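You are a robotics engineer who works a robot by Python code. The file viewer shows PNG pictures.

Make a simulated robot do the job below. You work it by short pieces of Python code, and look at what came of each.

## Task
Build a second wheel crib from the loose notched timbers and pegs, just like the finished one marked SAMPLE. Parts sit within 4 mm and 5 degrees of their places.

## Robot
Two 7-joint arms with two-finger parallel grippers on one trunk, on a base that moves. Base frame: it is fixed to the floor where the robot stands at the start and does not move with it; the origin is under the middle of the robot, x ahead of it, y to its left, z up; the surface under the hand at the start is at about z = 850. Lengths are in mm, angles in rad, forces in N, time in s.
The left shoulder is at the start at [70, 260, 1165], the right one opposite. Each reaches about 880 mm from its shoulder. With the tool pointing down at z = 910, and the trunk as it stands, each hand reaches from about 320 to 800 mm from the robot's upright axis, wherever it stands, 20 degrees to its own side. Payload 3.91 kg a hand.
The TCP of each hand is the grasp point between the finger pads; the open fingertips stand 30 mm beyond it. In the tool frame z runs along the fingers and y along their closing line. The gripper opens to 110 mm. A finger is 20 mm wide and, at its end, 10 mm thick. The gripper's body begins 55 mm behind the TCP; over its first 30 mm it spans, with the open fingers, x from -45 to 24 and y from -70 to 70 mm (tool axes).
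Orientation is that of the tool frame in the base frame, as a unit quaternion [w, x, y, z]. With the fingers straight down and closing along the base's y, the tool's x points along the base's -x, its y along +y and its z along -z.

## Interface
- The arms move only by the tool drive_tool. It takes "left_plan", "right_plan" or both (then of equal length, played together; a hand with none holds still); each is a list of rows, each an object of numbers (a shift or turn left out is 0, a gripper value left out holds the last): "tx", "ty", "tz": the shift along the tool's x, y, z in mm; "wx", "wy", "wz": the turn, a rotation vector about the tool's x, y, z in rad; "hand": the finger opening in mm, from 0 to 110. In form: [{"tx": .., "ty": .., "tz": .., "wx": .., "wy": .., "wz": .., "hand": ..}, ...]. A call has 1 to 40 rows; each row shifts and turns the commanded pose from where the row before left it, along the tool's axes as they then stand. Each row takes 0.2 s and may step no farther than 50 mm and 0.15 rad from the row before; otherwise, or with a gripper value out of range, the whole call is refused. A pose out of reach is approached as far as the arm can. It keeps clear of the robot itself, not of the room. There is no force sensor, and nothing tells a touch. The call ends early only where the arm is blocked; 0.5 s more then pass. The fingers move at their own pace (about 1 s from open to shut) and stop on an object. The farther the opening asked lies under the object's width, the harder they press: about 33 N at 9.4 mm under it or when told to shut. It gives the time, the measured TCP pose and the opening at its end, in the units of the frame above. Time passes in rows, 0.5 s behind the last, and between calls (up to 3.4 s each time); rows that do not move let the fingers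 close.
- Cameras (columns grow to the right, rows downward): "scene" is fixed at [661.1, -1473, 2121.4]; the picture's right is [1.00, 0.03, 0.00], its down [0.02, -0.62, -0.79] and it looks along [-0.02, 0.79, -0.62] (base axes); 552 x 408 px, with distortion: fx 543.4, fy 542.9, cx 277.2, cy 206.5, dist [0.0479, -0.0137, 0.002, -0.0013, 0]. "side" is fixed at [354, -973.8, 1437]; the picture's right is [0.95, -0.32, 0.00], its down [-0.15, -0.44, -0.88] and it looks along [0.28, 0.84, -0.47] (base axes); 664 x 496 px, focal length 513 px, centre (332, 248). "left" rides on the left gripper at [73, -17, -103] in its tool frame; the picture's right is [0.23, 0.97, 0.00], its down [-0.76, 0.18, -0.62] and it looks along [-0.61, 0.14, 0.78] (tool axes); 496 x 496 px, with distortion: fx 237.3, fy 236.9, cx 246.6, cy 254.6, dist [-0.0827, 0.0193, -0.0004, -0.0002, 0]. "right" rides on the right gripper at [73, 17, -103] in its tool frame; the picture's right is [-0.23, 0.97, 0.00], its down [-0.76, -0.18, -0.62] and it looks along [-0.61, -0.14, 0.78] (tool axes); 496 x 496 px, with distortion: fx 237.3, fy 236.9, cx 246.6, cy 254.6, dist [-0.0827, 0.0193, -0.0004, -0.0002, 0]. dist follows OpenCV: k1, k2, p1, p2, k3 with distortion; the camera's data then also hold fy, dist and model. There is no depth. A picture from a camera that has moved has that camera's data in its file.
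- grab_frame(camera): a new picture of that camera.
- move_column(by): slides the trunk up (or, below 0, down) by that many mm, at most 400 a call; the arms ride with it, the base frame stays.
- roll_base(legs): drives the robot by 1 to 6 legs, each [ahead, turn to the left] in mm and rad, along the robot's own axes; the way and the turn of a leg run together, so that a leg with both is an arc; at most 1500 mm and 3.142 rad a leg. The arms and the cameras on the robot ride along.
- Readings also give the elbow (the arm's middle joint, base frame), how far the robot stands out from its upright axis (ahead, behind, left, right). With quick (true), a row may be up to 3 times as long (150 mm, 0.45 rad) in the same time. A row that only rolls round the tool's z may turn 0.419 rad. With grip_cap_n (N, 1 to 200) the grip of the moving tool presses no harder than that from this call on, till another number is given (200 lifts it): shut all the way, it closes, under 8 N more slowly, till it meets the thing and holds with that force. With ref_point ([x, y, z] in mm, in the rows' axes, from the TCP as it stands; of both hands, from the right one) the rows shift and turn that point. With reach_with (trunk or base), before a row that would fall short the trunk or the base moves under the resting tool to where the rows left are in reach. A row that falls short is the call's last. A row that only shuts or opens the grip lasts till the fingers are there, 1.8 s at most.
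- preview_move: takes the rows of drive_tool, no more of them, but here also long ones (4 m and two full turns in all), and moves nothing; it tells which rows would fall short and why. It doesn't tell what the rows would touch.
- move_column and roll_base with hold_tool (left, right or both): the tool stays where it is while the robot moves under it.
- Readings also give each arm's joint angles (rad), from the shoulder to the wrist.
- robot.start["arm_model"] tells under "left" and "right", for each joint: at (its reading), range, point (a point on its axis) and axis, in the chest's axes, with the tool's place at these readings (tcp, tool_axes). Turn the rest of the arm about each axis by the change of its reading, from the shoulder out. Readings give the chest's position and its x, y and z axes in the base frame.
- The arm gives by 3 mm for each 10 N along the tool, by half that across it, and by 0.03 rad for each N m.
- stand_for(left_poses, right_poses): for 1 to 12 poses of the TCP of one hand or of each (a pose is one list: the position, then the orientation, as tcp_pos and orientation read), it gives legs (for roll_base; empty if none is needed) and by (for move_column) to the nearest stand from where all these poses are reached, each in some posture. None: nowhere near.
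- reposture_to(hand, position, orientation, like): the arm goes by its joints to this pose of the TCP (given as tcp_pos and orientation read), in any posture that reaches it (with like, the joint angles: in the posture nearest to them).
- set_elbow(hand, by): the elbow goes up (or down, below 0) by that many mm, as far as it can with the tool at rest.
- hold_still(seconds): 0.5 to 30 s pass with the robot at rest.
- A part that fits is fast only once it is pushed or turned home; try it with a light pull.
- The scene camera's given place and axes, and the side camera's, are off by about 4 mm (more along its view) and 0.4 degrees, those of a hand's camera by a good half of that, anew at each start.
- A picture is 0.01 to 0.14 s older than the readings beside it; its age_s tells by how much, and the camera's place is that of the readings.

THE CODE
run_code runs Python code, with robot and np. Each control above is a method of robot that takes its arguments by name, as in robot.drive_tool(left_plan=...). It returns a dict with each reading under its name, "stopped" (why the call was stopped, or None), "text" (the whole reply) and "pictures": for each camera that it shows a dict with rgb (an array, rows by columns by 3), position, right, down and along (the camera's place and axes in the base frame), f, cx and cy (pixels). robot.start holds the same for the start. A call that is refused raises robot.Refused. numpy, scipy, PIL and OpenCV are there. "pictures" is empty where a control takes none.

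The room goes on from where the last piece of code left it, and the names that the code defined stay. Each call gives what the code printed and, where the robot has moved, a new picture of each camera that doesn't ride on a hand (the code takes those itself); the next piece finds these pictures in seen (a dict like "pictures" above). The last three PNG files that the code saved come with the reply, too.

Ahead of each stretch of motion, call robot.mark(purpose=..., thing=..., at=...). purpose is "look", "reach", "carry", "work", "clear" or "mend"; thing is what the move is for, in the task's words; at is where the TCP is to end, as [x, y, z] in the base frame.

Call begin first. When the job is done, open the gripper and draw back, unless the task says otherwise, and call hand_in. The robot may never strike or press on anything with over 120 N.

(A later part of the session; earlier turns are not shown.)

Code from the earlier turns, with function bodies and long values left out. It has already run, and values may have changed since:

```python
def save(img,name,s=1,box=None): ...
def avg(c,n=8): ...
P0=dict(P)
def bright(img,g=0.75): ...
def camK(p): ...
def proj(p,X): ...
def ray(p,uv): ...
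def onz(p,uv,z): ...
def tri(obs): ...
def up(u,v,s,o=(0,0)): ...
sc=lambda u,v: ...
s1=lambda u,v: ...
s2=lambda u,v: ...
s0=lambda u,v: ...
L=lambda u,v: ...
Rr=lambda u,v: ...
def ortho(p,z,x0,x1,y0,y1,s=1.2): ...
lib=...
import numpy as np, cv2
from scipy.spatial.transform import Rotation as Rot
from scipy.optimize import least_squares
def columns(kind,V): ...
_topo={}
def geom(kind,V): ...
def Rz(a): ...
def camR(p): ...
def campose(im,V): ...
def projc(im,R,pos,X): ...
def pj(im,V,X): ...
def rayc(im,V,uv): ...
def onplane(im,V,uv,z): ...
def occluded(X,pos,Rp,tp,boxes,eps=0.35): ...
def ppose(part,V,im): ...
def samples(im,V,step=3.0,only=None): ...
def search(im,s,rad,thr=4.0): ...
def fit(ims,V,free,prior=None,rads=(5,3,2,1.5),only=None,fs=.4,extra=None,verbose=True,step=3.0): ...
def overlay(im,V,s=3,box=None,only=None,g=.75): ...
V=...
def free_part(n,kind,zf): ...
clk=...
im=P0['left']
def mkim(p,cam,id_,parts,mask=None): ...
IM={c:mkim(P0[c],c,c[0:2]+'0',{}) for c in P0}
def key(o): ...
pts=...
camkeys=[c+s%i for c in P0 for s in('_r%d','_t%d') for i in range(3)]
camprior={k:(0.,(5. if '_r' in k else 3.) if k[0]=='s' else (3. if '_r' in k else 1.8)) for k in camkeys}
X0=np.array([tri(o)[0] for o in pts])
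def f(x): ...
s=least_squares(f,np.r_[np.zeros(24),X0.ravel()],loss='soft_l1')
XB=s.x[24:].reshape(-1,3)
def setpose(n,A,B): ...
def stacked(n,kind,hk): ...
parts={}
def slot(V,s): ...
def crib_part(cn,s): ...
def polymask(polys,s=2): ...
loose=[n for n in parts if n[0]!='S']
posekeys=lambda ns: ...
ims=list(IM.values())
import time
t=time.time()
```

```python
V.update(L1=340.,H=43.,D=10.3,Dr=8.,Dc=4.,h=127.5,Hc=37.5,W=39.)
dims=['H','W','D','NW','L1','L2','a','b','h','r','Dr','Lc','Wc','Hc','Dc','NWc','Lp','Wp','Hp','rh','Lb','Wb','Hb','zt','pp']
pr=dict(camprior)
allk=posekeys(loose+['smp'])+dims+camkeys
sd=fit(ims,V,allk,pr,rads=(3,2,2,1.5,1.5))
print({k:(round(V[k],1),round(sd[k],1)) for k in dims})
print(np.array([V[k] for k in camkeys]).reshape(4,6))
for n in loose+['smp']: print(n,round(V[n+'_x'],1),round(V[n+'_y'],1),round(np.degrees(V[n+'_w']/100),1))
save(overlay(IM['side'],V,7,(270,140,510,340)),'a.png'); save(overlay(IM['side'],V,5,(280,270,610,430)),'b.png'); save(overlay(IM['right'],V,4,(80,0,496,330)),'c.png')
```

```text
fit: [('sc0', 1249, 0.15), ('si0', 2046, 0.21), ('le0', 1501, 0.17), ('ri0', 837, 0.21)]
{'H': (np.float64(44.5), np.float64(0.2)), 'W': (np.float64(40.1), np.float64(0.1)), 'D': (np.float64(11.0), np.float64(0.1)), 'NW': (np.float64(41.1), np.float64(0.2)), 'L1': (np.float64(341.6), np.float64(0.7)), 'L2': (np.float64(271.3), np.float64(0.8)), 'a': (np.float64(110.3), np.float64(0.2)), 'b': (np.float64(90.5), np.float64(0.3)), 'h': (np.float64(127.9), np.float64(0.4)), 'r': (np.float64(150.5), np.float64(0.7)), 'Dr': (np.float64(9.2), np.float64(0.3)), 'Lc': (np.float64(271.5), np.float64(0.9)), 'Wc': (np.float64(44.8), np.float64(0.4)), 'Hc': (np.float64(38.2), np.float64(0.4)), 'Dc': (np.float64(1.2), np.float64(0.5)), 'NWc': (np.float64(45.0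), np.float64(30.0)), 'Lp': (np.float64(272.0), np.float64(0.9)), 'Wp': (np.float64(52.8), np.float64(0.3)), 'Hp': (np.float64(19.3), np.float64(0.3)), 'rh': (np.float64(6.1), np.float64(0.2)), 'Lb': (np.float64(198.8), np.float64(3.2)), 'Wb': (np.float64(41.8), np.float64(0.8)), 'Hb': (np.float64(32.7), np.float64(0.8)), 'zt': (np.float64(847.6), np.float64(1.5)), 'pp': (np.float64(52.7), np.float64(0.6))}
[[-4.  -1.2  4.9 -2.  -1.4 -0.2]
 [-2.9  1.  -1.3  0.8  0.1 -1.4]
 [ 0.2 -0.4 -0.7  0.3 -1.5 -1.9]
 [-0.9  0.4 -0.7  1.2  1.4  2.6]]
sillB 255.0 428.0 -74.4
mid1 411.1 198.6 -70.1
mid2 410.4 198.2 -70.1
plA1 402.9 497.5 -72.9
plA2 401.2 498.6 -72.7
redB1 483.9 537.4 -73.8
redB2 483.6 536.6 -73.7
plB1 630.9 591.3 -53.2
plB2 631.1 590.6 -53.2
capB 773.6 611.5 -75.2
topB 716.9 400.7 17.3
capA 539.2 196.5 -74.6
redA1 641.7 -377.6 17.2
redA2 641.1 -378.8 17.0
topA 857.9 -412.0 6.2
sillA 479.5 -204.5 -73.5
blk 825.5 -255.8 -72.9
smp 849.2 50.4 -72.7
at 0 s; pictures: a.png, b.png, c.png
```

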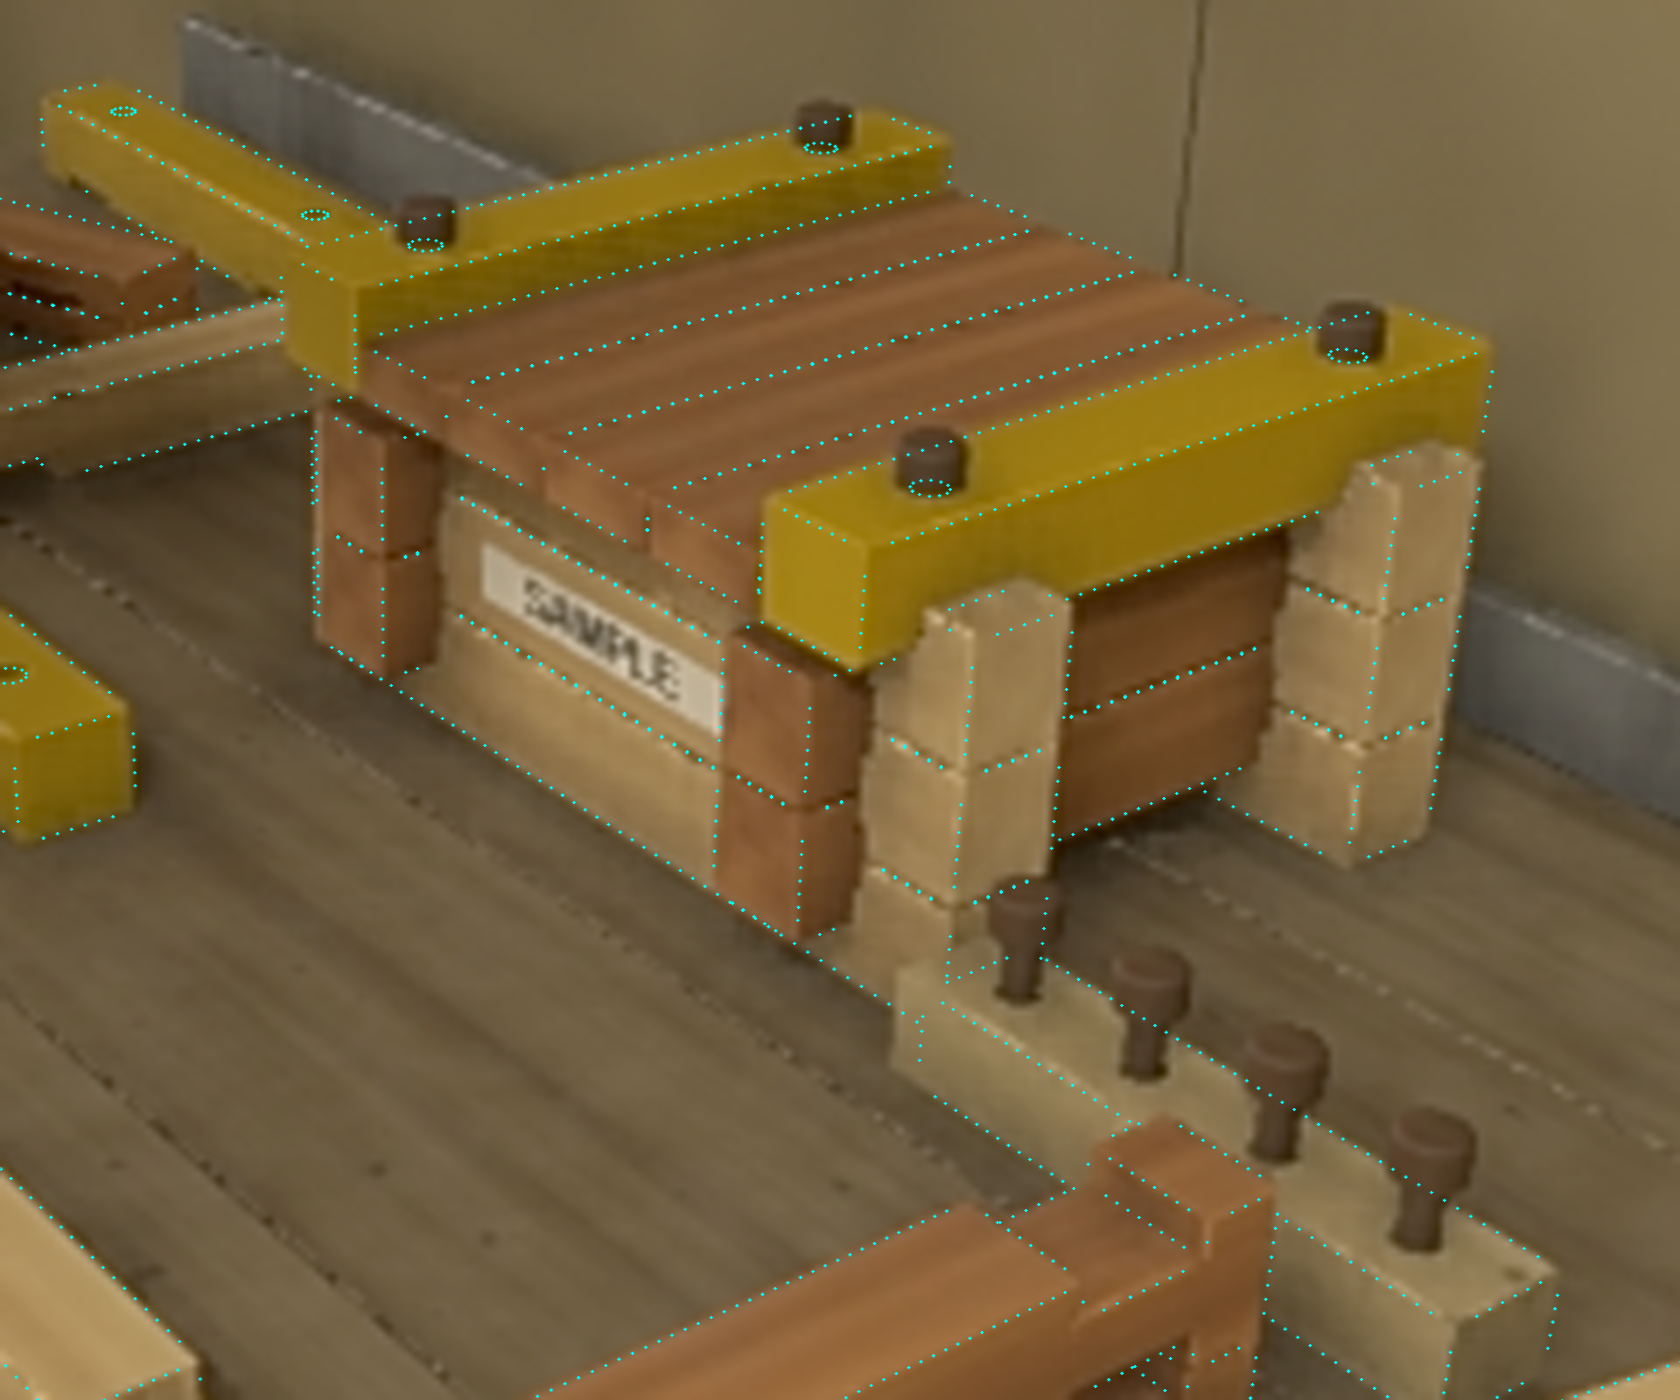

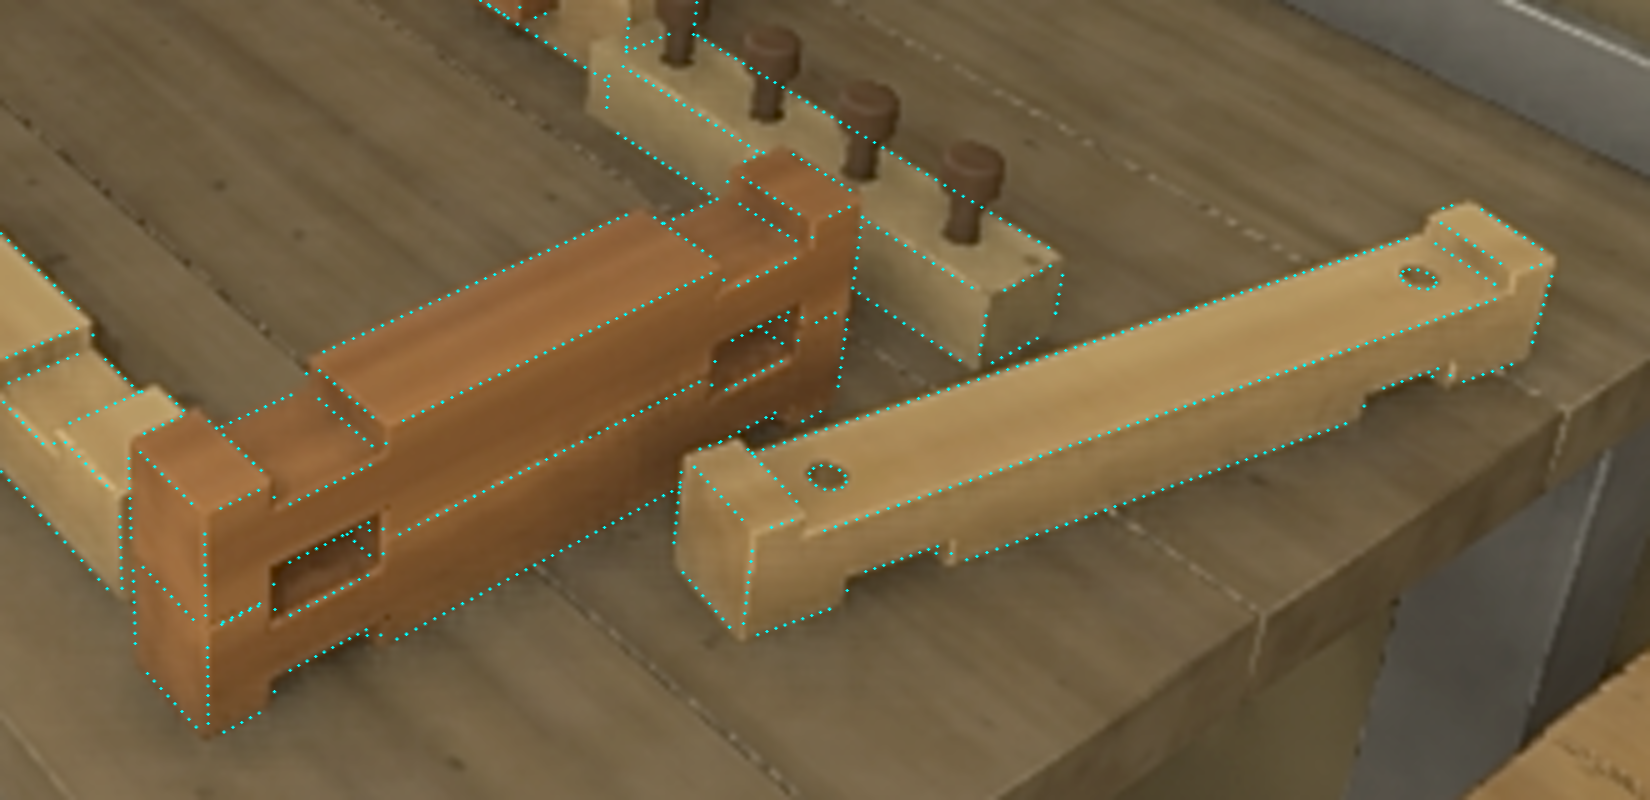

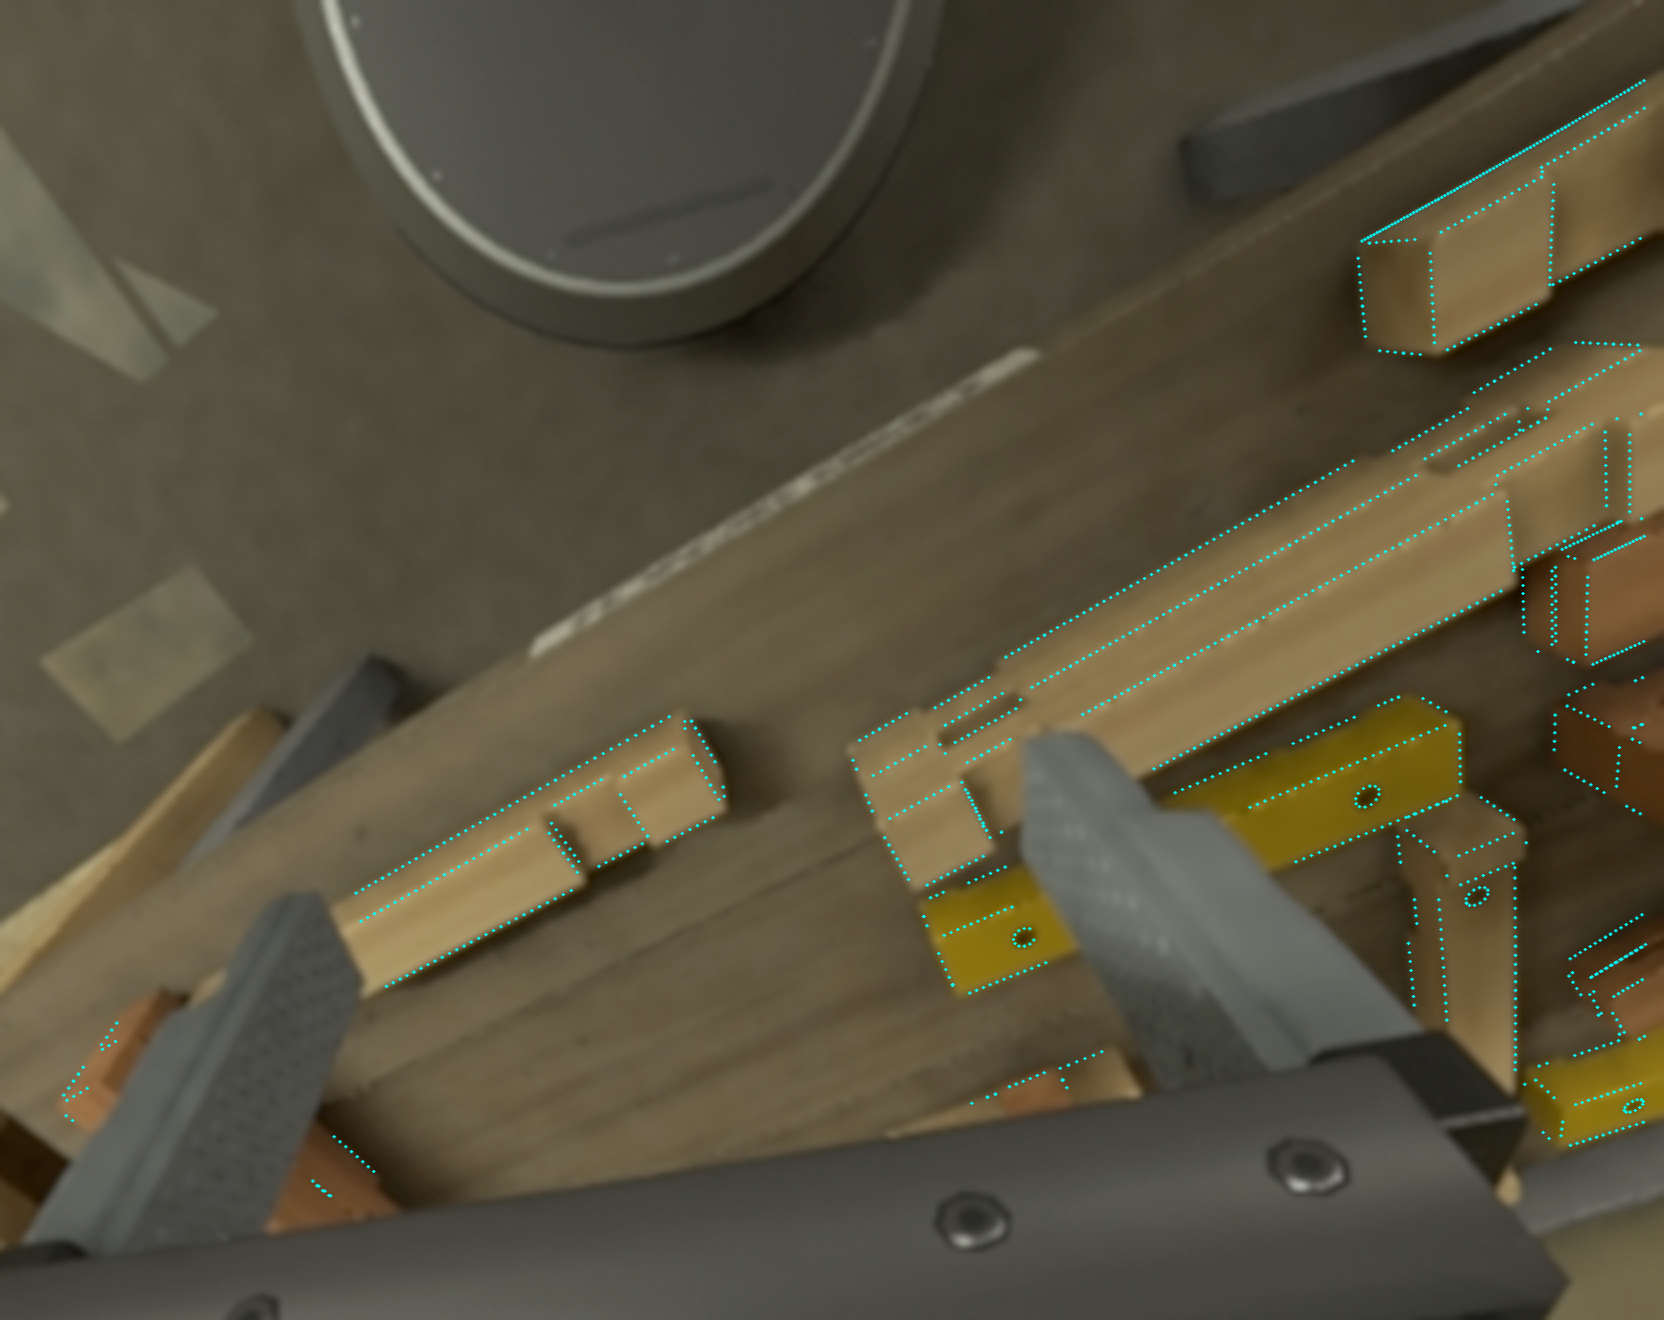

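```python
save(bright(P0['scene']['rgb'],.6),'a.png',3,(0,0,330,408)); save(bright(P0['side']['rgb'],.6),'b.png',2)
print('legs floor (right cam)',onplane(IM['right'],V,[up(755,70,2),up(760,100,2),up(348,330,2),up(365,345,2)],0))
print('edge',onplane(IM['right'],V,[up(425,328,2),up(680,178,2),up(130,520,2)],849), onplane(IM['left'],V,[up(0,60,2),up(500,10,2),up(940,170,2),up(850,390,2)],849))
print('corners',onplane(IM['scene'],V,[sc(335,1375)[1],sc(1480,1098)[1],sc(770,100)[1]],849))
r=robot.hold_still if False else None
print({k:robot.start[k] for k in ['left_tcp_pos','left_orientation','left_joint angles','right_tcp_pos','right_orientation','chest position','chest axes']})
g=robot.grab_frame(camera='left'); print({k:v for k,v in g.items() if k!='pictures'})
print(robot.stand_for(right_poses=[[858,-412,890,0,0,1,0]]))
```

```text
legs floor (right cam) [[ 223.2  562.     0. ]
 [ 277.9  576.7    0. ]
 [ 552.3 -500.     0. ]
 [ 603.4 -470.2    0. ]]
edge [[ 368.8 -112.9  849. ]
 [ 295.9  131.5  849. ]
 [ 509.6 -576.4  849. ]] [[320.4  55.  849. ]
 [235.8 340.1 849. ]
 [236.1 642.2 849. ]
 [388.1 686.9 849. ]]
corners [[ 521.5 -598.3  849. ]
 [1186.  -391.4  849. ]
 [ 815.3  803.5  849. ]]
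{'left_tcp_pos': [376.6, 369.8, 1114.2], 'left_orientation': [-0.001, 0.0, 1.0, 0.0], 'left_joint angles': [-0.236, 2.438, 0.431, 2.258, -0.998, 0.649, 2.759], 'right_tcp_pos': [315.7, -34.1, 1212.1], 'right_orientation': [0.0, 0.001, 1.0, 0.0], 'chest position': [-0.6, -1.2, 1165.2], 'chest axes': [[1.0, 0.0, -0.0001], [0.0, 1.0, -0.0001], [0.0001, 0.0001, 1.0]]}
{'stopped': None, 'text': 'taken', 'taken': ''}
{'stopped': None, 'text': 'legs: [[300.0, 0.0]]\nby: 0.0', 'legs': [[300.0, 0.0]], 'by': 0.0, 'pictures': {}}
at 0 s; pictures: scene, side, a.png, b.png
```

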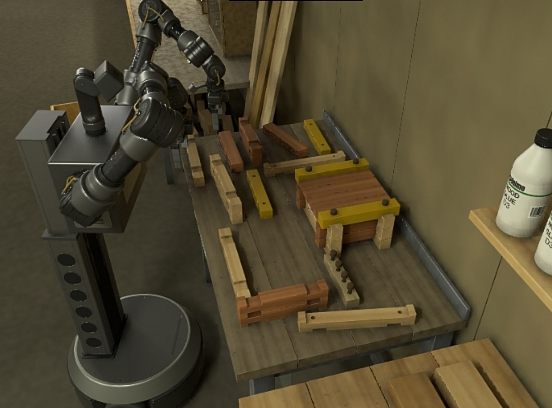

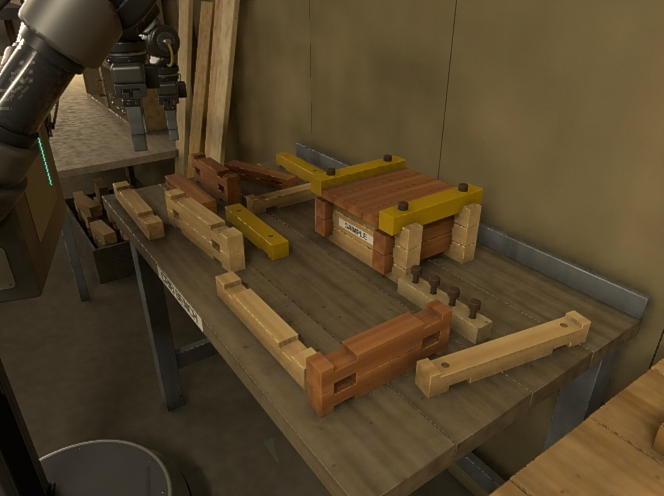

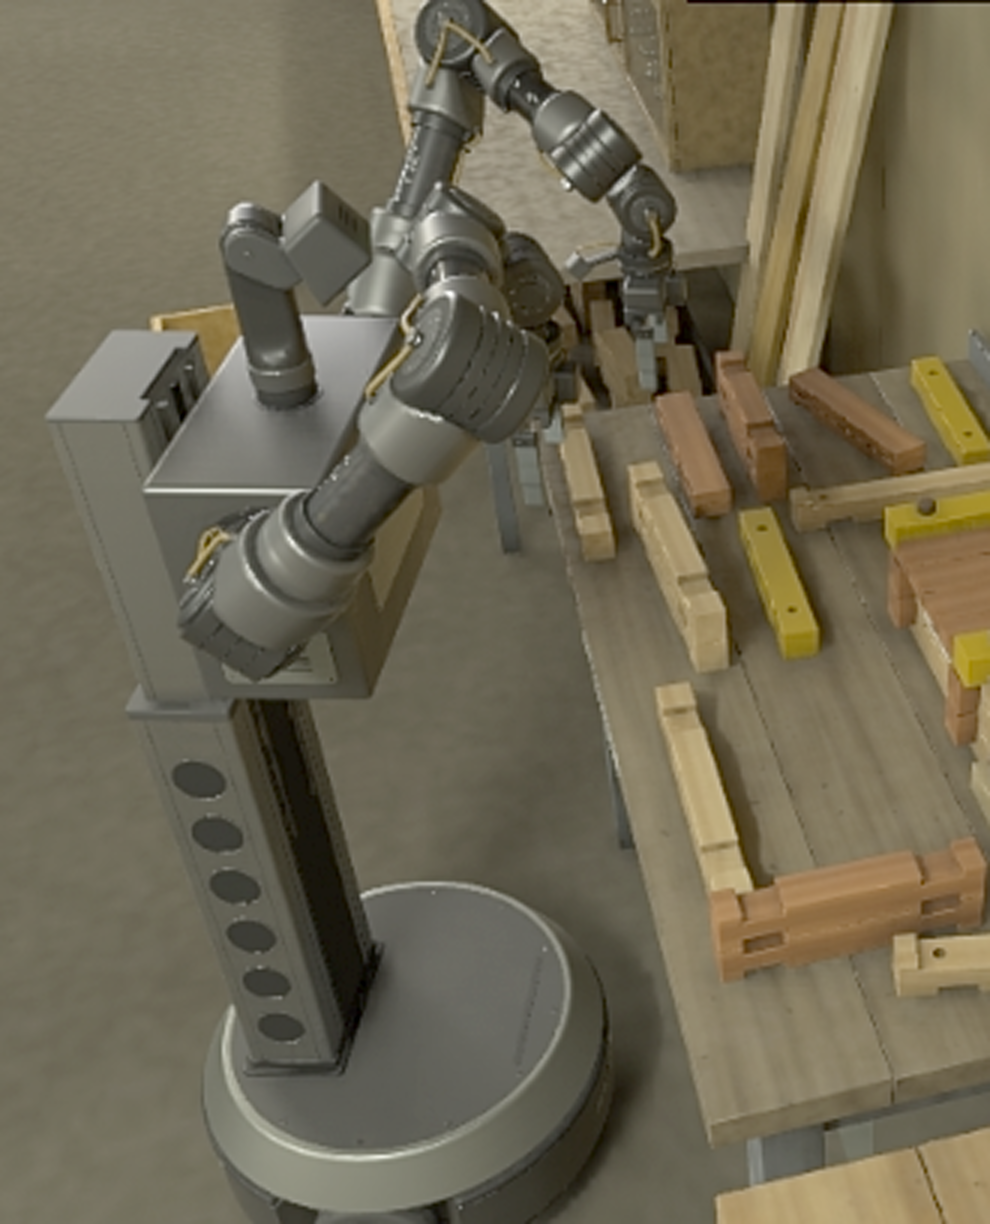

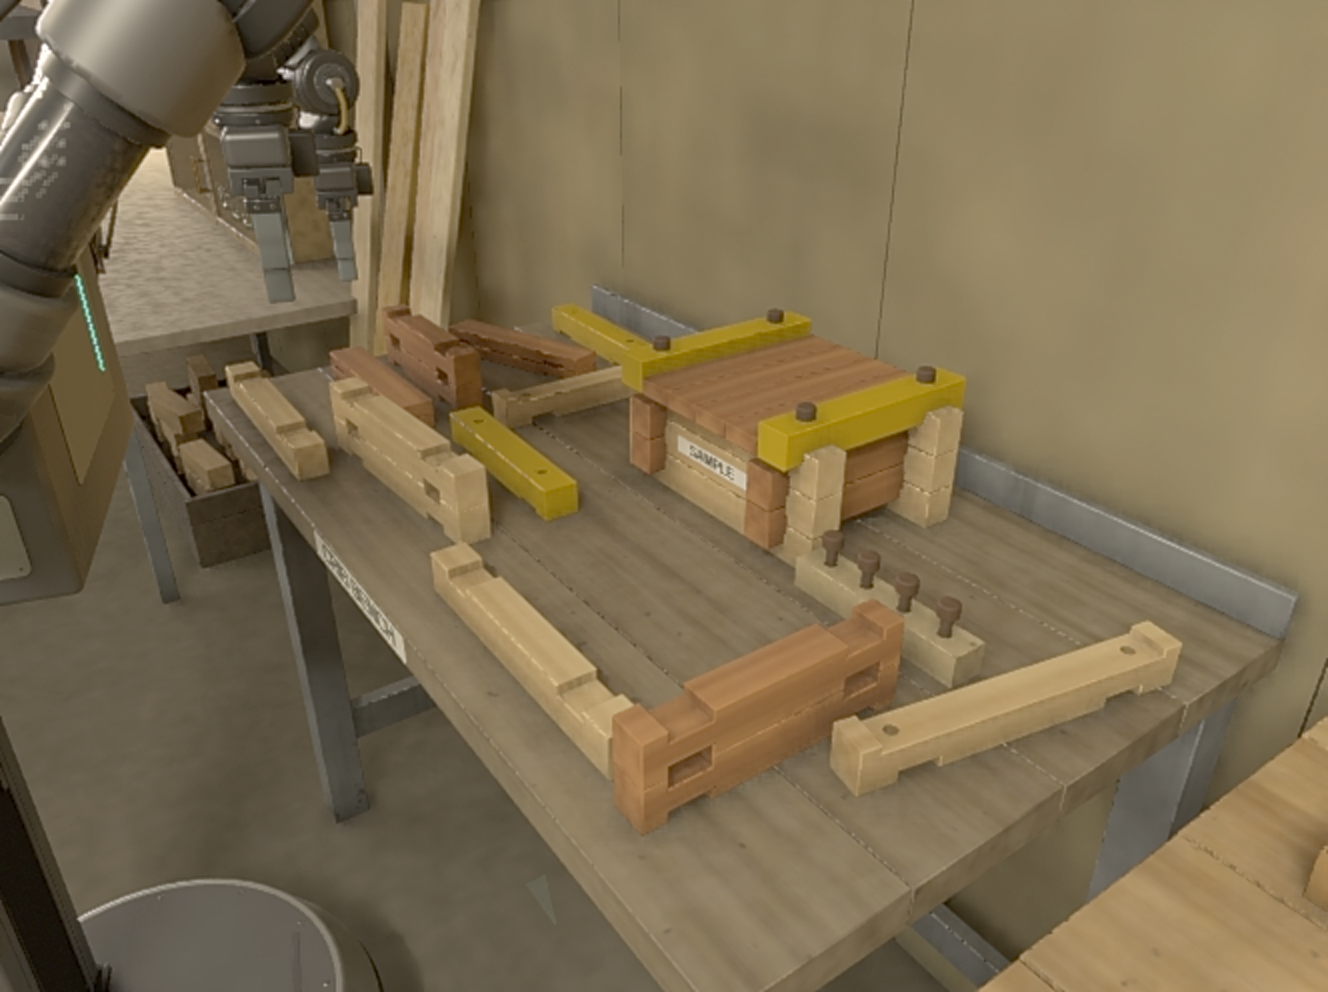

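```python
def tric(obs):
    A=np.zeros((3,3));b=np.zeros(3)
    for im,uv in obs:
        pos,v=rayc(im,V,uv); M=np.eye(3)-np.outer(v[0],v[0]); A+=M; b+=M@pos
    X=np.linalg.solve(A,b); return X,[np.round(pj(im,V,X)[0]-uv,1).tolist() for im,uv in obs]
print(tric([(IM['scene'],up(370,697,3)),(IM['side'],up(80,592,2))]))
print(tric([(IM['scene'],up(440,505,3)),(IM['side'],up(131,410,2))]))
print(tric([(IM['scene'],up(382,945,3)),(IM['side'],up(110,970,2))]))
AM=robot.start['arm_model']
def fk(h,q,full=False):
    m=AM[h]; R=np.eye(3); t=np.zeros(3); ax=[];pt=[]
    for i in range(7):
        a=np.array(m['axis'][i]); a=a/np.linalg.norm(a); p=np.array(m['point'][i])
        ax.append(R@a); pt.append(R@p+t)
        th=q[i]-m['at'][i]; K=np.array([[0,-a[2],a[1]],[a[2],0,-a[0]],[-a[1],a[0],0]])
        Ri=np.eye(3)+np.sin(th)*K+(1-np.cos(th))*K@K
        t=R@(p-Ri@p)+t; R=R@Ri
    X=R@np.array(m['tcp'])+t; Rt=R@np.array(m['tool_axes']).T
    return (X,Rt,np.array(ax),np.array(pt)) if full else (X,Rt)
def Rtool(yaw,tilt=0.):
    # fingers down, tool +x (camera side) pointing along heading yaw
    x=np.array([np.cos(yaw),np.sin(yaw),0]); z=np.array([0,0,-1.]); return np.c_[x,np.cross(z,x),z]@Rot.from_rotvec([0,tilt,0]).as_matrix()
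def ik(h,X,Rt,q0,n=60,mg=.04):
    rg=np.array(AM[h]['range']); lo=rg[:,0]+mg; hi=rg[:,1]-mg; q=np.clip(np.array(q0,float),lo,hi)
    for it in range(n):
        x,R,ax,pt=fk(h,q,True)
        e=np.r_[(X-x)/300,Rot.from_matrix(Rt@R.T).as_rotvec()]
        if np.linalg.norm(e)<1e-3: break
        J=np.r_[np.cross(ax,x-pt).T/300,ax.T]; fr=np.ones(7)
        for _ in range(3):
            Jf=J*fr; dq=Jf.T@np.linalg.solve(Jf@Jf.T+2e-3*np.eye(6),e)
            bad=((q<=lo+1e-6)&(dq<0))|((q>=hi-1e-6)&(dq>0))
            if not bad.any(): break
            fr[bad]=0
        q=np.clip(q+dq*min(1,.4/np.abs(dq).max()),lo,hi)
    return q,np.linalg.norm(e)
def tochest(base,X,Rt):
    Rb=Rz(base[2]); return Rb.T@(np.array(X)-np.array([base[0],base[1],base[3]])),Rb.T@Rt
for h in('left','right'):
    print(h)
    for x in range(800,150,-75):
        row=''
        for y in range(700,-701,-50):
            X,Rt=tochest((0,0,0,1165),[x,y,900],Rtool(np.pi))
            q,e=ik(h,X,Rt,AM[h]['at']); row+='#' if e<2e-3 else '.'
        print('%4d'%x,row)
```

```text
(array([ 127.7, -167.9,  978.9]), [[-0.2, -0.0], [0.4, 0.0]])
(array([ 135.7,  158.1, 1004. ]), [[-0.2, -0.1], [0.4, 0.1]])
(array([-56.3, 117.9, 239.6]), [[0.2, 0.2], [-0.3, -0.2]])
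left
 800 .............................
 725 .............................
 650 .............................
 575 ..####.......................
 500 ########.....................
 425 ########.....................
 350 ########.....................
 275 #####........................
 200 ####.........................
right
 800 .............................
 725 .............................
 650 .............................
 575 .............................
 500 .............###.............
 425 ............######...........
 350 ............#######..........
 275 .............###.............
 200 .............................
at 0 s; pictures: none, as the robot has not moved
```

```python
def fkb(h,Q):
    m=AM[h]; N=len(Q); R=np.tile(np.eye(3),(N,1,1)); t=np.zeros((N,3)); ax=[];pt=[]
    for i in range(7):
        a=np.array(m['axis'][i]); a=a/np.linalg.norm(a); p=np.array(m['point'][i])
        ax.append(R@a); pt.append(R@p+t)
        th=(Q[:,i]-m['at'][i])[:,None,None]; K=np.array([[0,-a[2],a[1]],[a[2],0,-a[0]],[-a[1],a[0],0]])
        Ri=np.eye(3)+np.sin(th)*K+(1-np.cos(th))*(K@K)
        t=np.einsum('nij,nj->ni',R,p-Ri@p)+t; R=R@Ri
    return R@np.array(m['tcp'])+t,R@np.array(m['tool_axes']).T,np.stack(ax,1),np.stack(pt,1)
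def ikb(h,X,Rt,Q,n=50,mg=.04):
    rg=np.array(AM[h]['range']); lo=rg[:,0]+mg; hi=rg[:,1]-mg; Q=np.clip(Q,lo,hi)
    for it in range(n+1):
        x,R,ax,pt=fkb(h,Q)
        e=np.c_[(X-x)/300,Rot.from_matrix(Rt@R.transpose(0,2,1)).as_rotvec()]
        if it==n: break
        J=np.concatenate([np.cross(ax,x[:,None]-pt)/300,ax],2).transpose(0,2,1); fr=np.ones_like(Q)
        for _ in range(2):
            Jf=J*fr[:,None]; dq=(Jf.transpose(0,2,1)@np.linalg.solve(Jf@Jf.transpose(0,2,1)+1e-3*np.eye(6),e[...,None]))[...,0]
            fr[((Q<=lo+1e-6)&(dq<0))|((Q>=hi-1e-6)&(dq>0))]=0
        Q=np.clip(Q+dq*np.minimum(1,.5/(np.abs(dq).max(1,keepdims=True)+1e-9)),lo,hi)
    return Q,np.linalg.norm(e,axis=1),pt
rng=np.random.default_rng(0)
def randq(h,N):
    rg=np.array(AM[h]['range']); return rg[:,0]+rng.random((N,7))*(rg[:,1]-rg[:,0])
xs=list(range(800,150,-75)); ys=list(range(700,-701,-50))
t=time.time()
for h in('left','right'):
  for yaw in(np.pi,np.pi/2,0,-np.pi/2):
    X=np.array([[x,y,900-1165] for x in xs for y in ys],float); K=12
    Q,e,pt=ikb(h,np.repeat(X,K,0),Rtool(yaw),randq(h,len(X)*K),n=40)
    ok=(e<3e-3).reshape(len(xs),len(ys),K).sum(2)
    print(h,round(yaw,2))
    for i,x in enumerate(xs): print('%4d'%x,''.join('.' if v==0 else str(min(v,9)) for v in ok[i]))
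    break
print(time.time()-t)
np.set_printoptions(precision=2)
for h,X in(('left',[650,260,-265]),('left',[430,-100,-265]),('right',[650,-260,-265]),('right',[430,-100,-265])):
    Q,e,pt=ikb(h,np.array(X,float),Rtool(np.pi),randq(h,60))
    ok=np.where(e<2e-3)[0]; print(h,X)
    for i in ok[np.argsort(Q[ok,0])][::max(1,len(ok)//8)]: print(Q[i],pt[i,3].round())
```

```text
left 3.14
 800 .............................
 725 .....3313.242................
 650 ..3431422642112..............
 575 333735222222...1.............
 500 78634714123..11.1............
 425 666677334...1311.............
 350 53456335..12.25..............
 275 37822........211.............
 200 565..........................
right 3.14
 800 .............................
 725 ................4232416......
 650 ..............112.223313233..
 575 .............12332..252644225
 500 .............4122.31434275437
 425 ............1.1121..244576545
 350 .............1.1121..63947761
 275 .............2.1........39286
 200 .........................9454
2.7898828983306885
left [650, 260, -265]
[ 1.67 -0.34  1.83  0.99  1.43  0.2  -2.23] [436. 162.  27.]
[ 1.67 -0.34  1.84  0.99  1.42  0.21 -2.23] [436. 162.  28.]
[ 1.68  0.34 -1.86  1.   -1.41  0.22  2.24] [435. 358.  30.]
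[ 1.68 -0.34  1.87  1.    1.41  0.23 -2.24] [435. 162.  31.]
[ 1.69  0.34 -1.91  1.02 -1.38  0.25  2.26] [435. 357.  35.]
[ 1.8   0.31 -2.19  1.11 -1.16  0.43  2.4 ] [433. 350.  66.]
[ 1.87 -0.27  2.38  1.17  0.98  0.53 -2.52] [431. 180.  87.]
[ 1.91 -0.24  2.51  1.21  0.84  0.59 -2.61] [429. 189. 101.]
[ 1.92  0.23 -2.53  1.22 -0.82  0.59  2.62] [429. 330. 103.]
left [430, -100, -265]
[ 1.69 -0.26 -1.72  1.49 -1.4   0.13 -2.96] [426. 133.  37.]
[ 1.69 -0.26 -1.72  1.49 -1.4   0.13 -2.96] [426. 133.  37.]
[ 1.69 -0.26 -1.73  1.49 -1.39  0.13 -2.96] [426. 133.  38.]
[ 1.78 -0.27 -1.84  1.52 -1.25  0.22 -2.91] [420. 129.  66.]
[ 1.79 -0.28 -1.86  1.53 -1.23  0.22 -2.9 ] [419. 128.  68.]
[ 1.9  -0.31 -2.01  1.57 -1.03  0.32 -2.82] [407. 118. 102.]
[ 1.9  -0.31 -2.01  1.57 -1.03  0.32 -2.82] [407. 118. 102.]
[ 1.91 -0.31 -2.02  1.57 -1.01  0.33 -2.81] [405. 116. 105.]
[ 2.01 -0.36 -2.16  1.6  -0.81  0.39 -2.72] [389. 102. 133.]
[ 2.01 -0.36 -2.16  1.6  -0.81  0.39 -2.72] [389. 102. 133.]
[ 2.01 -0.36 -2.16  1.6  -0.81  0.39 -2.72] [389. 102. 133.]
[ 2.01 -0.36 -2.16  1.6  -0.81  0.39 -2.72] [389. 102. 133.]
[ 2.01 -0.36 -2.16  1.6  -0.81  0.39 -2.72] [389. 102. 133.]
[ 2.01 -0.36 -2.16  1.6  -0.81  0.39 -2.72] [389. 102. 133.]
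[ 2.01 -0.36 -2.16  1.6  -0.81  0.39 -2.72] [389. 102. 133.]
right [650, -260, -265]
[ 1.67 -0.34  1.85  0.99  1.42  0.21 -2.23] [ 436. -162.   29.]
[ 1.67 -0.34  1.85  1.    1.42  0.22 -2.23] [ 436. -162.   29.]
[ 1.68  0.34 -1.87  1.01 -1.4   0.23  2.24] [ 435. -358.   32.]
[ 1.68  0.34 -1.88  1.01 -1.4   0.23  2.24] [ 435. -358.   32.]
[ 1.69  0.34 -1.88  1.01 -1.4   0.24  2.25] [ 435. -358.   33.]
[ 1.7   0.34 -1.91  1.02 -1.38  0.26  2.26] [ 435. -357.   36.]
[ 1.71  0.33 -1.95  1.03 -1.35  0.28  2.28] [ 435. -357.   40.]
[ 1.71  0.33 -1.96  1.03 -1.34  0.29  2.28] [ 435. -356.   41.]
[ 1.72 -0.33  1.97  1.04  1.33  0.3  -2.29] [ 435. -164.   42.]
[ 1.75  0.32 -2.07  1.07 -1.26  0.36  2.33] [ 434. -354.   52.]
[ 1.84  0.29 -2.3   1.15 -1.07  0.49  2.46] [ 432. -345.   78.]
[ 1.86 -0.27  2.36  1.17  1.    0.52 -2.51] [ 431. -179.   85.]
[ 1.92  0.23 -2.53  1.22 -0.82  0.59  2.62] [ 429. -330.  103.]
right [430, -100, -265]
[ 2.04  0.12 -2.26  2.08 -0.82  0.14 -2.86] [ 416. -280.  155.]
[ 2.13  0.03 -2.41  2.09 -0.62  0.16 -2.83] [ 402. -251.  183.]
[ 2.19 -0.05 -2.53  2.09 -0.47  0.17 -2.8 ] [ 391. -225.  200.]
at 0 s; pictures: none, as the robot has not moved
```

```python
def seeds(N):
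    lo=np.array([.3,-.3,-2.5,.5,-1.4,-1.,-2.]); hi=np.array([2.6,1.4,-.3,2.3,0,1.,2.])
    return lo+rng.random((N,7))*(hi-lo)
xs=list(range(775,150,-50)); ys=list(range(850,-301,-50))
out=[]
for dz in(-100,-200,-300,-400,-500):
    X=np.array([[x,y,dz] for x in xs for y in ys],float); K=8
    Q,e,pt=ikb('left',np.repeat(X,K,0),Rtool(0.),seeds(len(X)*K),n=40,mg=.1)
    ok=((e<3e-3)&(Q[:,2]<0)&(Q[:,1]<1.5)).reshape(len(xs),len(ys),K).sum(2)
    out.append([''.join(('|' if ys[j]==0 else '.') if v==0 else ('0' if ys[j]==0 else '#') for j,v in enumerate(ok[i])) for i in range(len(xs))])
for i,x in enumerate(xs): print('%4d'%x,'   '.join(o[i] for o in out))
def rows_to(X0,R0,X1,R1,n=1):
    rows=[]; rv=Rot.from_matrix(R0.T@R1).as_rotvec()/n; R=R0
    for i in range(n):
        d=R.T@(np.array(X1)-X0)/n; rows.append(dict(tx=d[0],ty=d[1],tz=d[2],wx=rv[0],wy=rv[1],wz=rv[2])); R=R@Rot.from_rotvec(rv).as_matrix()
    return rows
XL=np.array(robot.start['left_tcp_pos']); XR=np.array(robot.start['right_tcp_pos'])
for yaw in(106,286):
    print(robot.preview_move(left_plan=rows_to(XL,Rtool(np.pi),[255,428,900],Rtool(np.radians(yaw)),4))['text'])
for yaw in(106,286):
    print(robot.preview_move(right_plan=rows_to(XR,Rtool(np.pi),[652,-153,900],Rtool(np.radians(yaw)),4))['text'])
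```

```text
775 .................|......   .................|......   .................|......   .................|......   .................|......
 725 .................|......   .........##..###.|......   ..........###.#..|......   .................|......   .................|......
 675 ...........###...|......   .........#######.|......   ........#########|......   .........######..|......   ............#.#..|......
 625 .........########0......   ......###########0......   ......###########0......   ......###########|......   ........#########|......
 575 ........#########0......   ...#.############0#.....   .....############0#.....   .....############0......   ......###########0......
 525 ........#########0#.....   ....#############0#.....   ...##############0#.....   ....#############0#.....   ....#############0#.....
 475 .#......#########0##....   ..#.#############0##....   ..###############0##....   ...##############0##....   ...##############0#.....
 425 .........########0##....   .......##########0##....   ..###############0##....   ..###############0##....   ..###############0##....
 375 #........########0##....   ........###..####0##....   .################0##....   .################0##....   ..###############0##....
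 325 ...............##0##....   ................#0##....   .##....##......##0#.....   #################0#.....   .################0##....
 275 .................0##....   .................0#.....   #...............#0#.....   ##.....###....###0#.....   .################0##....
 225 .................0##....   .................|......   #................|......   #.......#.......#0......   ####.############0#.#...
 175 .................|#.....   .................|......   .................|......   .................|......   ##.....##########0......
left hand would fall short: row 3, 4 (row 3: joint 2, 4 at its end (1 is at the shoulder); short by 53.0 mm and 0.262 rad; the last pose is in reach with the trunk moved by 50.0 mm; with reach_with the robot looks for a place from which the rows are in reach)
left hand would fall short: row 1, 2, 3, 4 (row 1: joint 2, 7 at its end (1 is at the shoulder); short by 31.0 mm and 0.227 rad; the last pose is in reach with the trunk moved by 50.0 mm; with reach_with the robot looks for a place from which the rows are in reach)
every row is in reach
right hand would fall short: row 1, 2, 3, 4 (row 1: joint 3, 7 at its end (1 is at the shoulder); short by 11.0 mm and 0.052 rad; another posture of the arm reaches the last pose; with reach_with the robot looks for a place from which the rows are in reach)
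at 0 s; pictures: scene, side
```

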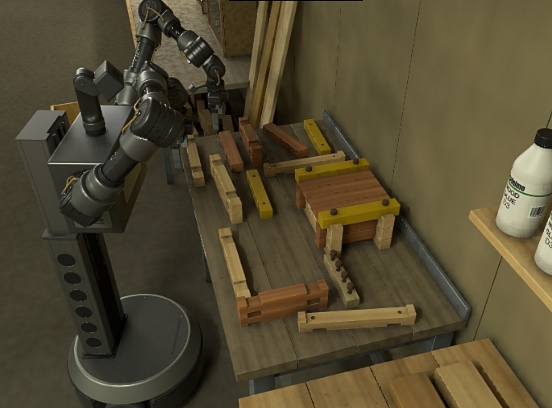

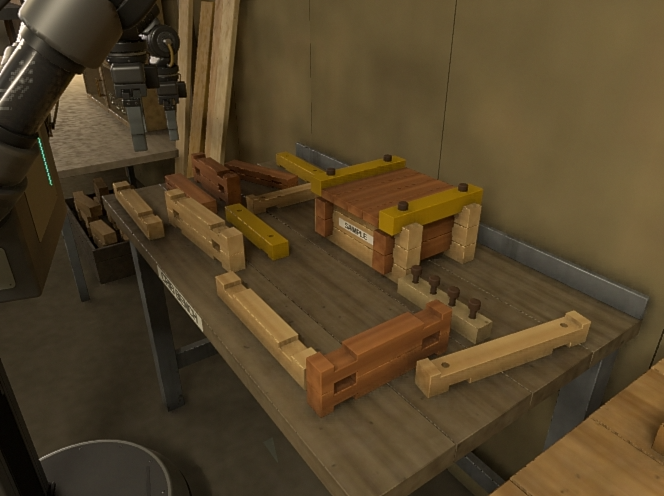

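```python
gx=np.arange(0,801,40.); gy=np.arange(-200,1001,40.); gz=np.array([-150,-225,-300,-375,-450,-525.])
RM=np.zeros((len(gx),len(gy),len(gz)))
_rg=[list(r) for r in AM['left']['range']]; AM['left']['range'][6]=[-9,9]
t=time.time()
G=np.array([[x,y,z] for x in gx for y in gy for z in gz]); 
cand=np.where(np.linalg.norm(G+[0,0,190]-np.array([70,260,0]),axis=1)<700)[0]; K=5
idx=np.repeat(cand,K); Q=seeds(len(idx))
for mg in(.02,.1,.2,.3):
    Q,e,pt=ikb('left',G[idx],Rtool(0.),Q,n=30 if mg<.05 else 15,mg=mg)
    ok=(e<4e-3)&(Q[:,2]<0.)&(Q[:,3]>.45)
    RM.ravel()[idx[ok]]=mg; idx=idx[ok];Q=Q[ok]
AM['left']['range'][6]=_rg[6]
print(time.time()-t)
sym={0:'.',.02:'-',.1:'1',.2:'2',.3:'3'}
print('y from',gy[-1],'to',gy[0])
for ks in((1,2,3),(4,5)):
  print(gz[list(ks)])
  for i in range(len(gx))[::-1]: print('%4d'%gx[i],'   '.join(''.join(sym[RM[i,j,k]] for j in range(len(gy))[::-1]) for k in ks))
```

```text
7.798396110534668
y from 1000.0 to -200.0
[-225. -300. -375.]
 800 ...............................   ...............................   ...............................
 760 ...............................   ...............................   ...............................
 720 ...............1...............   ..................2............   ...................3...........
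 680 ..............-222222221.-.....   ..............-.33333321.......   ...............13333321........
 640 ............12222333333321.....   ............23333333333321.....   ............1333333333331--....
 600 ..........12222233333333321....   ..........2233333333333332-....   ..........-333333333333332-....
 560 .........112222233333333332-...   .........223333333333333332-...   .........333333333333333321-...
 520 ........11122222333333333321...   ........22233333333333333321...   ........33333333333333333321...
 480 .......111111222333333333321-..   .......222222333333333333321-..   .......333333333333333333321-..
 440 .....1-111111122233333333321-..   ......2222222233333333333321-..   ......3333333333333333333321-..
 400 ....-.----3-1112211112233321-..   .....12222322223222222333321-..   .....13333333333333333333321-..
 360 .....-.3....--11------123321-..   .....2131131122211-111223321-..   .....33333333333222222333321-..
 320 ...2..333333..-.......-11221-..   .....313333.-11--....--12211-..   ....133333333322111111223211-..
 280 ...3.33333331...........-11-...   ...-3-3333332--........-121-...   ....333333333211-....-11221-...
 240 ...3333333321............11-...   ....333333321-..........-1-....   ....3333333321--......--11-....
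 200 ..3333333331-............-.....   ....33333332-............-.....   ...33333333321-.........--.....
 160 ..3333333321...................   ..3333333331-..................   ...3333333331-.................
 120 ..333333332-...................   ..3333333321-..................   ...3333333321-.................
  80 ..333333222-...................   ..3333333321...................   ...3333333321-.................
  40 ...33332311-...................   ..3333333321...................   ...3333333321-.................
   0 ..3333333321...................   ..3333333321-..................   ...1333333321-.................
[-450. -525.]
 800 ...............................   ...............................
 760 ...............................   ...............................
 720 ...............................   ...............................
 680 ..................-..3.........   ...............................
 640 .............-3333333332.......   .................1221..........
 600 ...........133333333332321.....   .............23333333332.......
 560 ..........33333333333333321....   ...........3333333333333221....
 520 ........1333333333333333332-...   ..........33333333333333321....
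 480 .......133333333333333333321...   ........13333333333333333321...
 440 .......333333333333333333321-..   .......133333333333333333321-..
 400 ......3333333333333333333321-..   .......333333333333333333321-..
 360 .....33333333333333333333321-..   ......3333333333333333333321-..
 320 .....33333333333332233333221-..   .....13333333333333333333321-..
 280 ....33333333333222112223321--..   .....33333333333333333333222--.
 240 ....333333333322111-1122211-...   .....33333333333333333333212-.-
 200 ....333333333221------1211-....   ....33333333333333223222211-2.-
 160 ...333333333321--.....---......   ....33333333333322222222111.11-
 120 ...333333333321-...............   ....33333333333322221211--1..1-
  80 ...333333333321-......-........   ....3333333333322211222222.2.1-
  40 ...332333333321-.............--   ....33333333333222112222221.11-
   0 ...333333333321--....--......--   ....33333333333322222231.212.1-
at 0 s; pictures: none, as the robot has not moved
```

```python
from scipy.interpolate import RegularGridInterpolator as RGI
from scipy.ndimage import grey_closing
RMc=np.maximum(RM,0)
RI=RGI((gx,gy,gz[::-1]),RMc[:,:,::-1],bounds_error=False,fill_value=0)
w0=V['sillA_w']/100; eL=np.array([np.cos(w0),np.sin(w0)]); eA=np.array([-eL[1],eL[0]])
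CC=np.array([V['sillA_x'],V['sillA_y']])+90*eA; print(CC,eL,eA)
cp=lambda l,a,z:np.r_[CC+l*eL+a*eA,z]
pk=lambda n,z:np.array([V[n+'_x'],V[n+'_y'],z])
Ltask=dict(sillF=cp(0,90,900),mid=pk('mid1',900),midN=cp(0,-90,950),midF=cp(0,90,950),redB=pk('redB1',900),redL=cp(-110,0,970),redR=cp(110,0,970),topB=pk('topB',900),topF=cp(0,90,990),plA=pk('plA1',885),plB=pk('plB1',885),capA=pk('capA',895),capB=pk('capB',895),capR=cp(127,0,1020),sillB=pk('sillB',900))
Rtask=dict(redA=pk('redA1',900),redL=cp(-110,0,930),redR=cp(110,0,930),topA=pk('topA',900),topN=cp(0,-90,990),peg1=np.array([802,-178,935]),peg4=np.array([846,-322,935]),hLN=cp(-127,-90,1050),hLF=cp(-127,90,1050),hRN=cp(127,-90,1050),hRF=cp(127,90,1050))
def margins(h,T,B):
    out=[]
    for X in T.values():
        d=X[None,:2]-B[:,:2]; c,s=np.cos(B[:,2]),np.sin(B[:,2])
        x=c*d[:,0]+s*d[:,1]; y=-s*d[:,0]+c*d[:,1]
        if h=='right': y=-y
        out.append(np.minimum(RI(np.c_[x,y,X[2]-B[:,3]]),RI(np.c_[x,y,np.minimum(X[2]+70-B[:,3],-150)])))
    return np.array(out).T
B=np.array([[x,y,np.radians(a),z] for x in range(-100,321,20) for y in range(-400,301,20) for a in range(-55,41,5) for z in(1250,1300,1350)],float)
ML=margins('left',Ltask,B); MR=margins('right',Rtask,B)
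def show(score,n=6):
    for i in np.argsort(-score)[:n]: print(B[i,:2],round(np.degrees(B[i,2])),B[i,3],round(score[i],3),'L',' '.join('%s%.2f'%(k,v) for k,v in zip(Ltask,ML[i]) if v<.15),'| R',' '.join('%s%.2f'%(k,v) for k,v in zip(Rtask,MR[i]) if v<.15))
print('all left');show(ML[:,:14].min(1))
print('left but capB');show(np.delete(ML,[12,14],1).min(1))
print('all right');show(MR.min(1))
print('right redA/topA + sillF');show(np.minimum(MR[:,:4].min(1),ML[:,0]))
```

```text
[ 565.76 -178.92] [ 0.28 -0.96] [0.96 0.28]
all left
[ 60. 100.] -35 1350.0 0.005 L mid0.01 redR0.01 capR0.01 sillB0.00 | R redA0.00 redL0.00 redR0.01 topA0.00 peg10.00 peg40.00 hLN0.12 hLF0.00 hRF0.00
[40. 60.] -35 1350.0 0.005 L mid0.00 redR0.06 capB0.05 capR0.04 sillB0.00 | R redA0.00 redL0.00 redR0.01 topA0.00 peg10.00 peg40.00 hLN0.03 hLF0.00 hRF0.00
[80. 20.] -25 1350.0 0.004 L mid0.00 redR0.01 capB0.04 capR0.00 sillB0.00 | R redA0.04 redL0.04 topA0.00 peg10.00 peg40.00 hLN0.15 hLF0.00 hRF0.01
[  0. 100.] -45 1350.0 0.004 L mid0.00 redR0.12 capB0.03 capR0.06 sillB0.00 | R redA0.00 redL0.00 redR0.00 topA0.00 topN0.00 peg10.00 peg40.00 hLN0.00 hLF0.00 hRN0.00 hRF0.00
[ 40. 140.] -45 1350.0 0.004 L mid0.00 redR0.02 plA0.13 capR0.02 sillB0.00 | R redA0.00 redL0.00 redR0.00 topA0.00 topN0.06 peg10.00 peg40.00 hLN0.02 hLF0.00 hRN0.03 hRF0.00
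[ 20. 120.] -45 1350.0 0.004 L mid0.00 redR0.06 capB0.10 capR0.04 sillB0.00 | R redA0.00 redL0.00 redR0.00 topA0.00 topN0.02 peg10.00 peg40.00 hLN0.00 hLF0.00 hRN0.00 hRF0.00
left but capB
[-80.  20.] -45 1350.0 0.08 L mid0.10 plB0.08 capB0.00 capR0.09 sillB0.00 | R redA0.00 redL0.00 redR0.00 topA0.00 topN0.00 peg10.00 peg40.00 hLN0.00 hLF0.00 hRN0.00 hRF0.00
[  0. -60.] -25 1350.0 0.076 L mid0.08 plB0.08 capB0.00 capR0.12 | R redA0.00 redL0.00 redR0.01 topA0.00 topN0.12 peg10.00 peg40.00 hLN0.00 hLF0.00 hRF0.00
[-20. -60.] -35 1350.0 0.068 L mid0.07 plB0.08 capB0.00 sillB0.00 | R redA0.00 redL0.00 redR0.00 topA0.00 topN0.00 peg10.00 peg40.00 hLN0.00 hLF0.00 hRN0.00 hRF0.00
[  0. -40.] -25 1350.0 0.067 L mid0.08 redR0.07 plB0.10 capB0.00 capR0.07 sillB0.14 | R redA0.00 redL0.00 redR0.01 topA0.00 peg10.00 peg40.00 hLN0.01 hLF0.00 hRF0.00
[-40. -20.] -40 1350.0 0.065 L mid0.06 plB0.12 capB0.00 sillB0.00 | R redA0.00 redL0.00 redR0.00 topA0.00 topN0.00 peg10.00 peg40.00 hLN0.00 hLF0.00 hRN0.00 hRF0.00
[-40.   0.] -35 1350.0 0.063 L mid0.06 redR0.11 plB0.08 capB0.00 capR0.09 sillB0.00 | R redA0.00 redL0.00 redR0.00 topA0.00 topN0.00 peg10.00 peg40.00 hLN0.00 hLF0.00 hRN0.00 hRF0.00
all right
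[ 100. -400.] 35 1350.0 0.099 L sillF0.00 midF0.00 redB0.00 redR0.00 topB0.00 topF0.00 plA0.00 plB0.00 capA0.00 capB0.00 capR0.00 sillB0.03 | R peg10.10 hLN0.14 hLF0.10 hRN0.10
[  60. -360.] 35 1300.0 0.085 L sillF0.00 midN0.03 midF0.00 redB0.00 redR0.00 topB0.00 topF0.00 plA0.00 plB0.00 capA0.04 capB0.00 capR0.00 | R peg10.10 peg40.12 hRN0.09
[  80. -400.] 35 1350.0 0.085 L sillF0.00 midN0.13 midF0.00 redB0.00 redR0.00 topB0.00 topF0.00 plA0.00 plB0.00 capA0.00 capB0.00 capR0.00 sillB0.03 | R peg10.11 peg40.14 hLF0.08 hRN0.13
[  60. -360.] 35 1250.0 0.083 L sillF0.00 midN0.03 midF0.00 redB0.00 redR0.00 topB0.00 topF0.00 plA0.00 plB0.00 capA0.06 capB0.00 capR0.00 | R peg10.08 peg40.12 hRN0.09
[  80. -380.] 35 1350.0 0.081 L sillF0.00 midN0.09 midF0.00 redB0.00 redR0.00 topB0.00 topF0.00 plA0.00 plB0.00 capA0.00 capB0.00 capR0.00 sillB0.08 | R peg10.12 hRN0.08
[ 100. -360.] 30 1300.0 0.079 L sillF0.00 midF0.01 redB0.00 redR0.00 topB0.00 topF0.01 plA0.00 plB0.00 capB0.00 capR0.00 | R hLN0.13 hLF0.08 hRN0.09
right redA/topA + sillF
[240.   0.] -15 1300.0 0.187 L mid0.00 midN0.00 redR0.00 plA0.07 capA0.00 capR0.00 sillB0.00 | R topN0.00 hLN0.02 hLF0.13 hRN0.02
[ 160. -120.] 0 1250.0 0.184 L mid0.00 midN0.09 redR0.00 capA0.13 capB0.00 capR0.00 sillB0.06 | R topN0.09 hLN0.14 hLF0.10 hRN0.02
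[260.   0.] -15 1300.0 0.183 L mid0.00 midN0.00 redR0.00 plA0.06 capA0.00 capR0.00 sillB0.00 | R topN0.00 hLN0.00 hLF0.14 hRN0.01
[180. -80.] -5 1250.0 0.175 L mid0.00 midN0.05 redR0.00 capA0.02 capB0.00 capR0.00 sillB0.00 | R topN0.05 hLN0.11 hLF0.12 hRN0.02
[ 180. -120.] 0 1250.0 0.172 L mid0.00 midN0.05 redR0.00 capA0.08 capB0.00 capR0.00 sillB0.06 | R topN0.04 hLN0.12 hLF0.12 hRN0.01
[ 180. -120.] 0 1300.0 0.172 L mid0.00 midN0.05 redR0.00 capA0.14 capB0.00 capR0.00 sillB0.11 | R topN0.05 hLN0.09 hLF0.08 hRN0.01
at 0 s; pictures: none, as the robot has not moved
```

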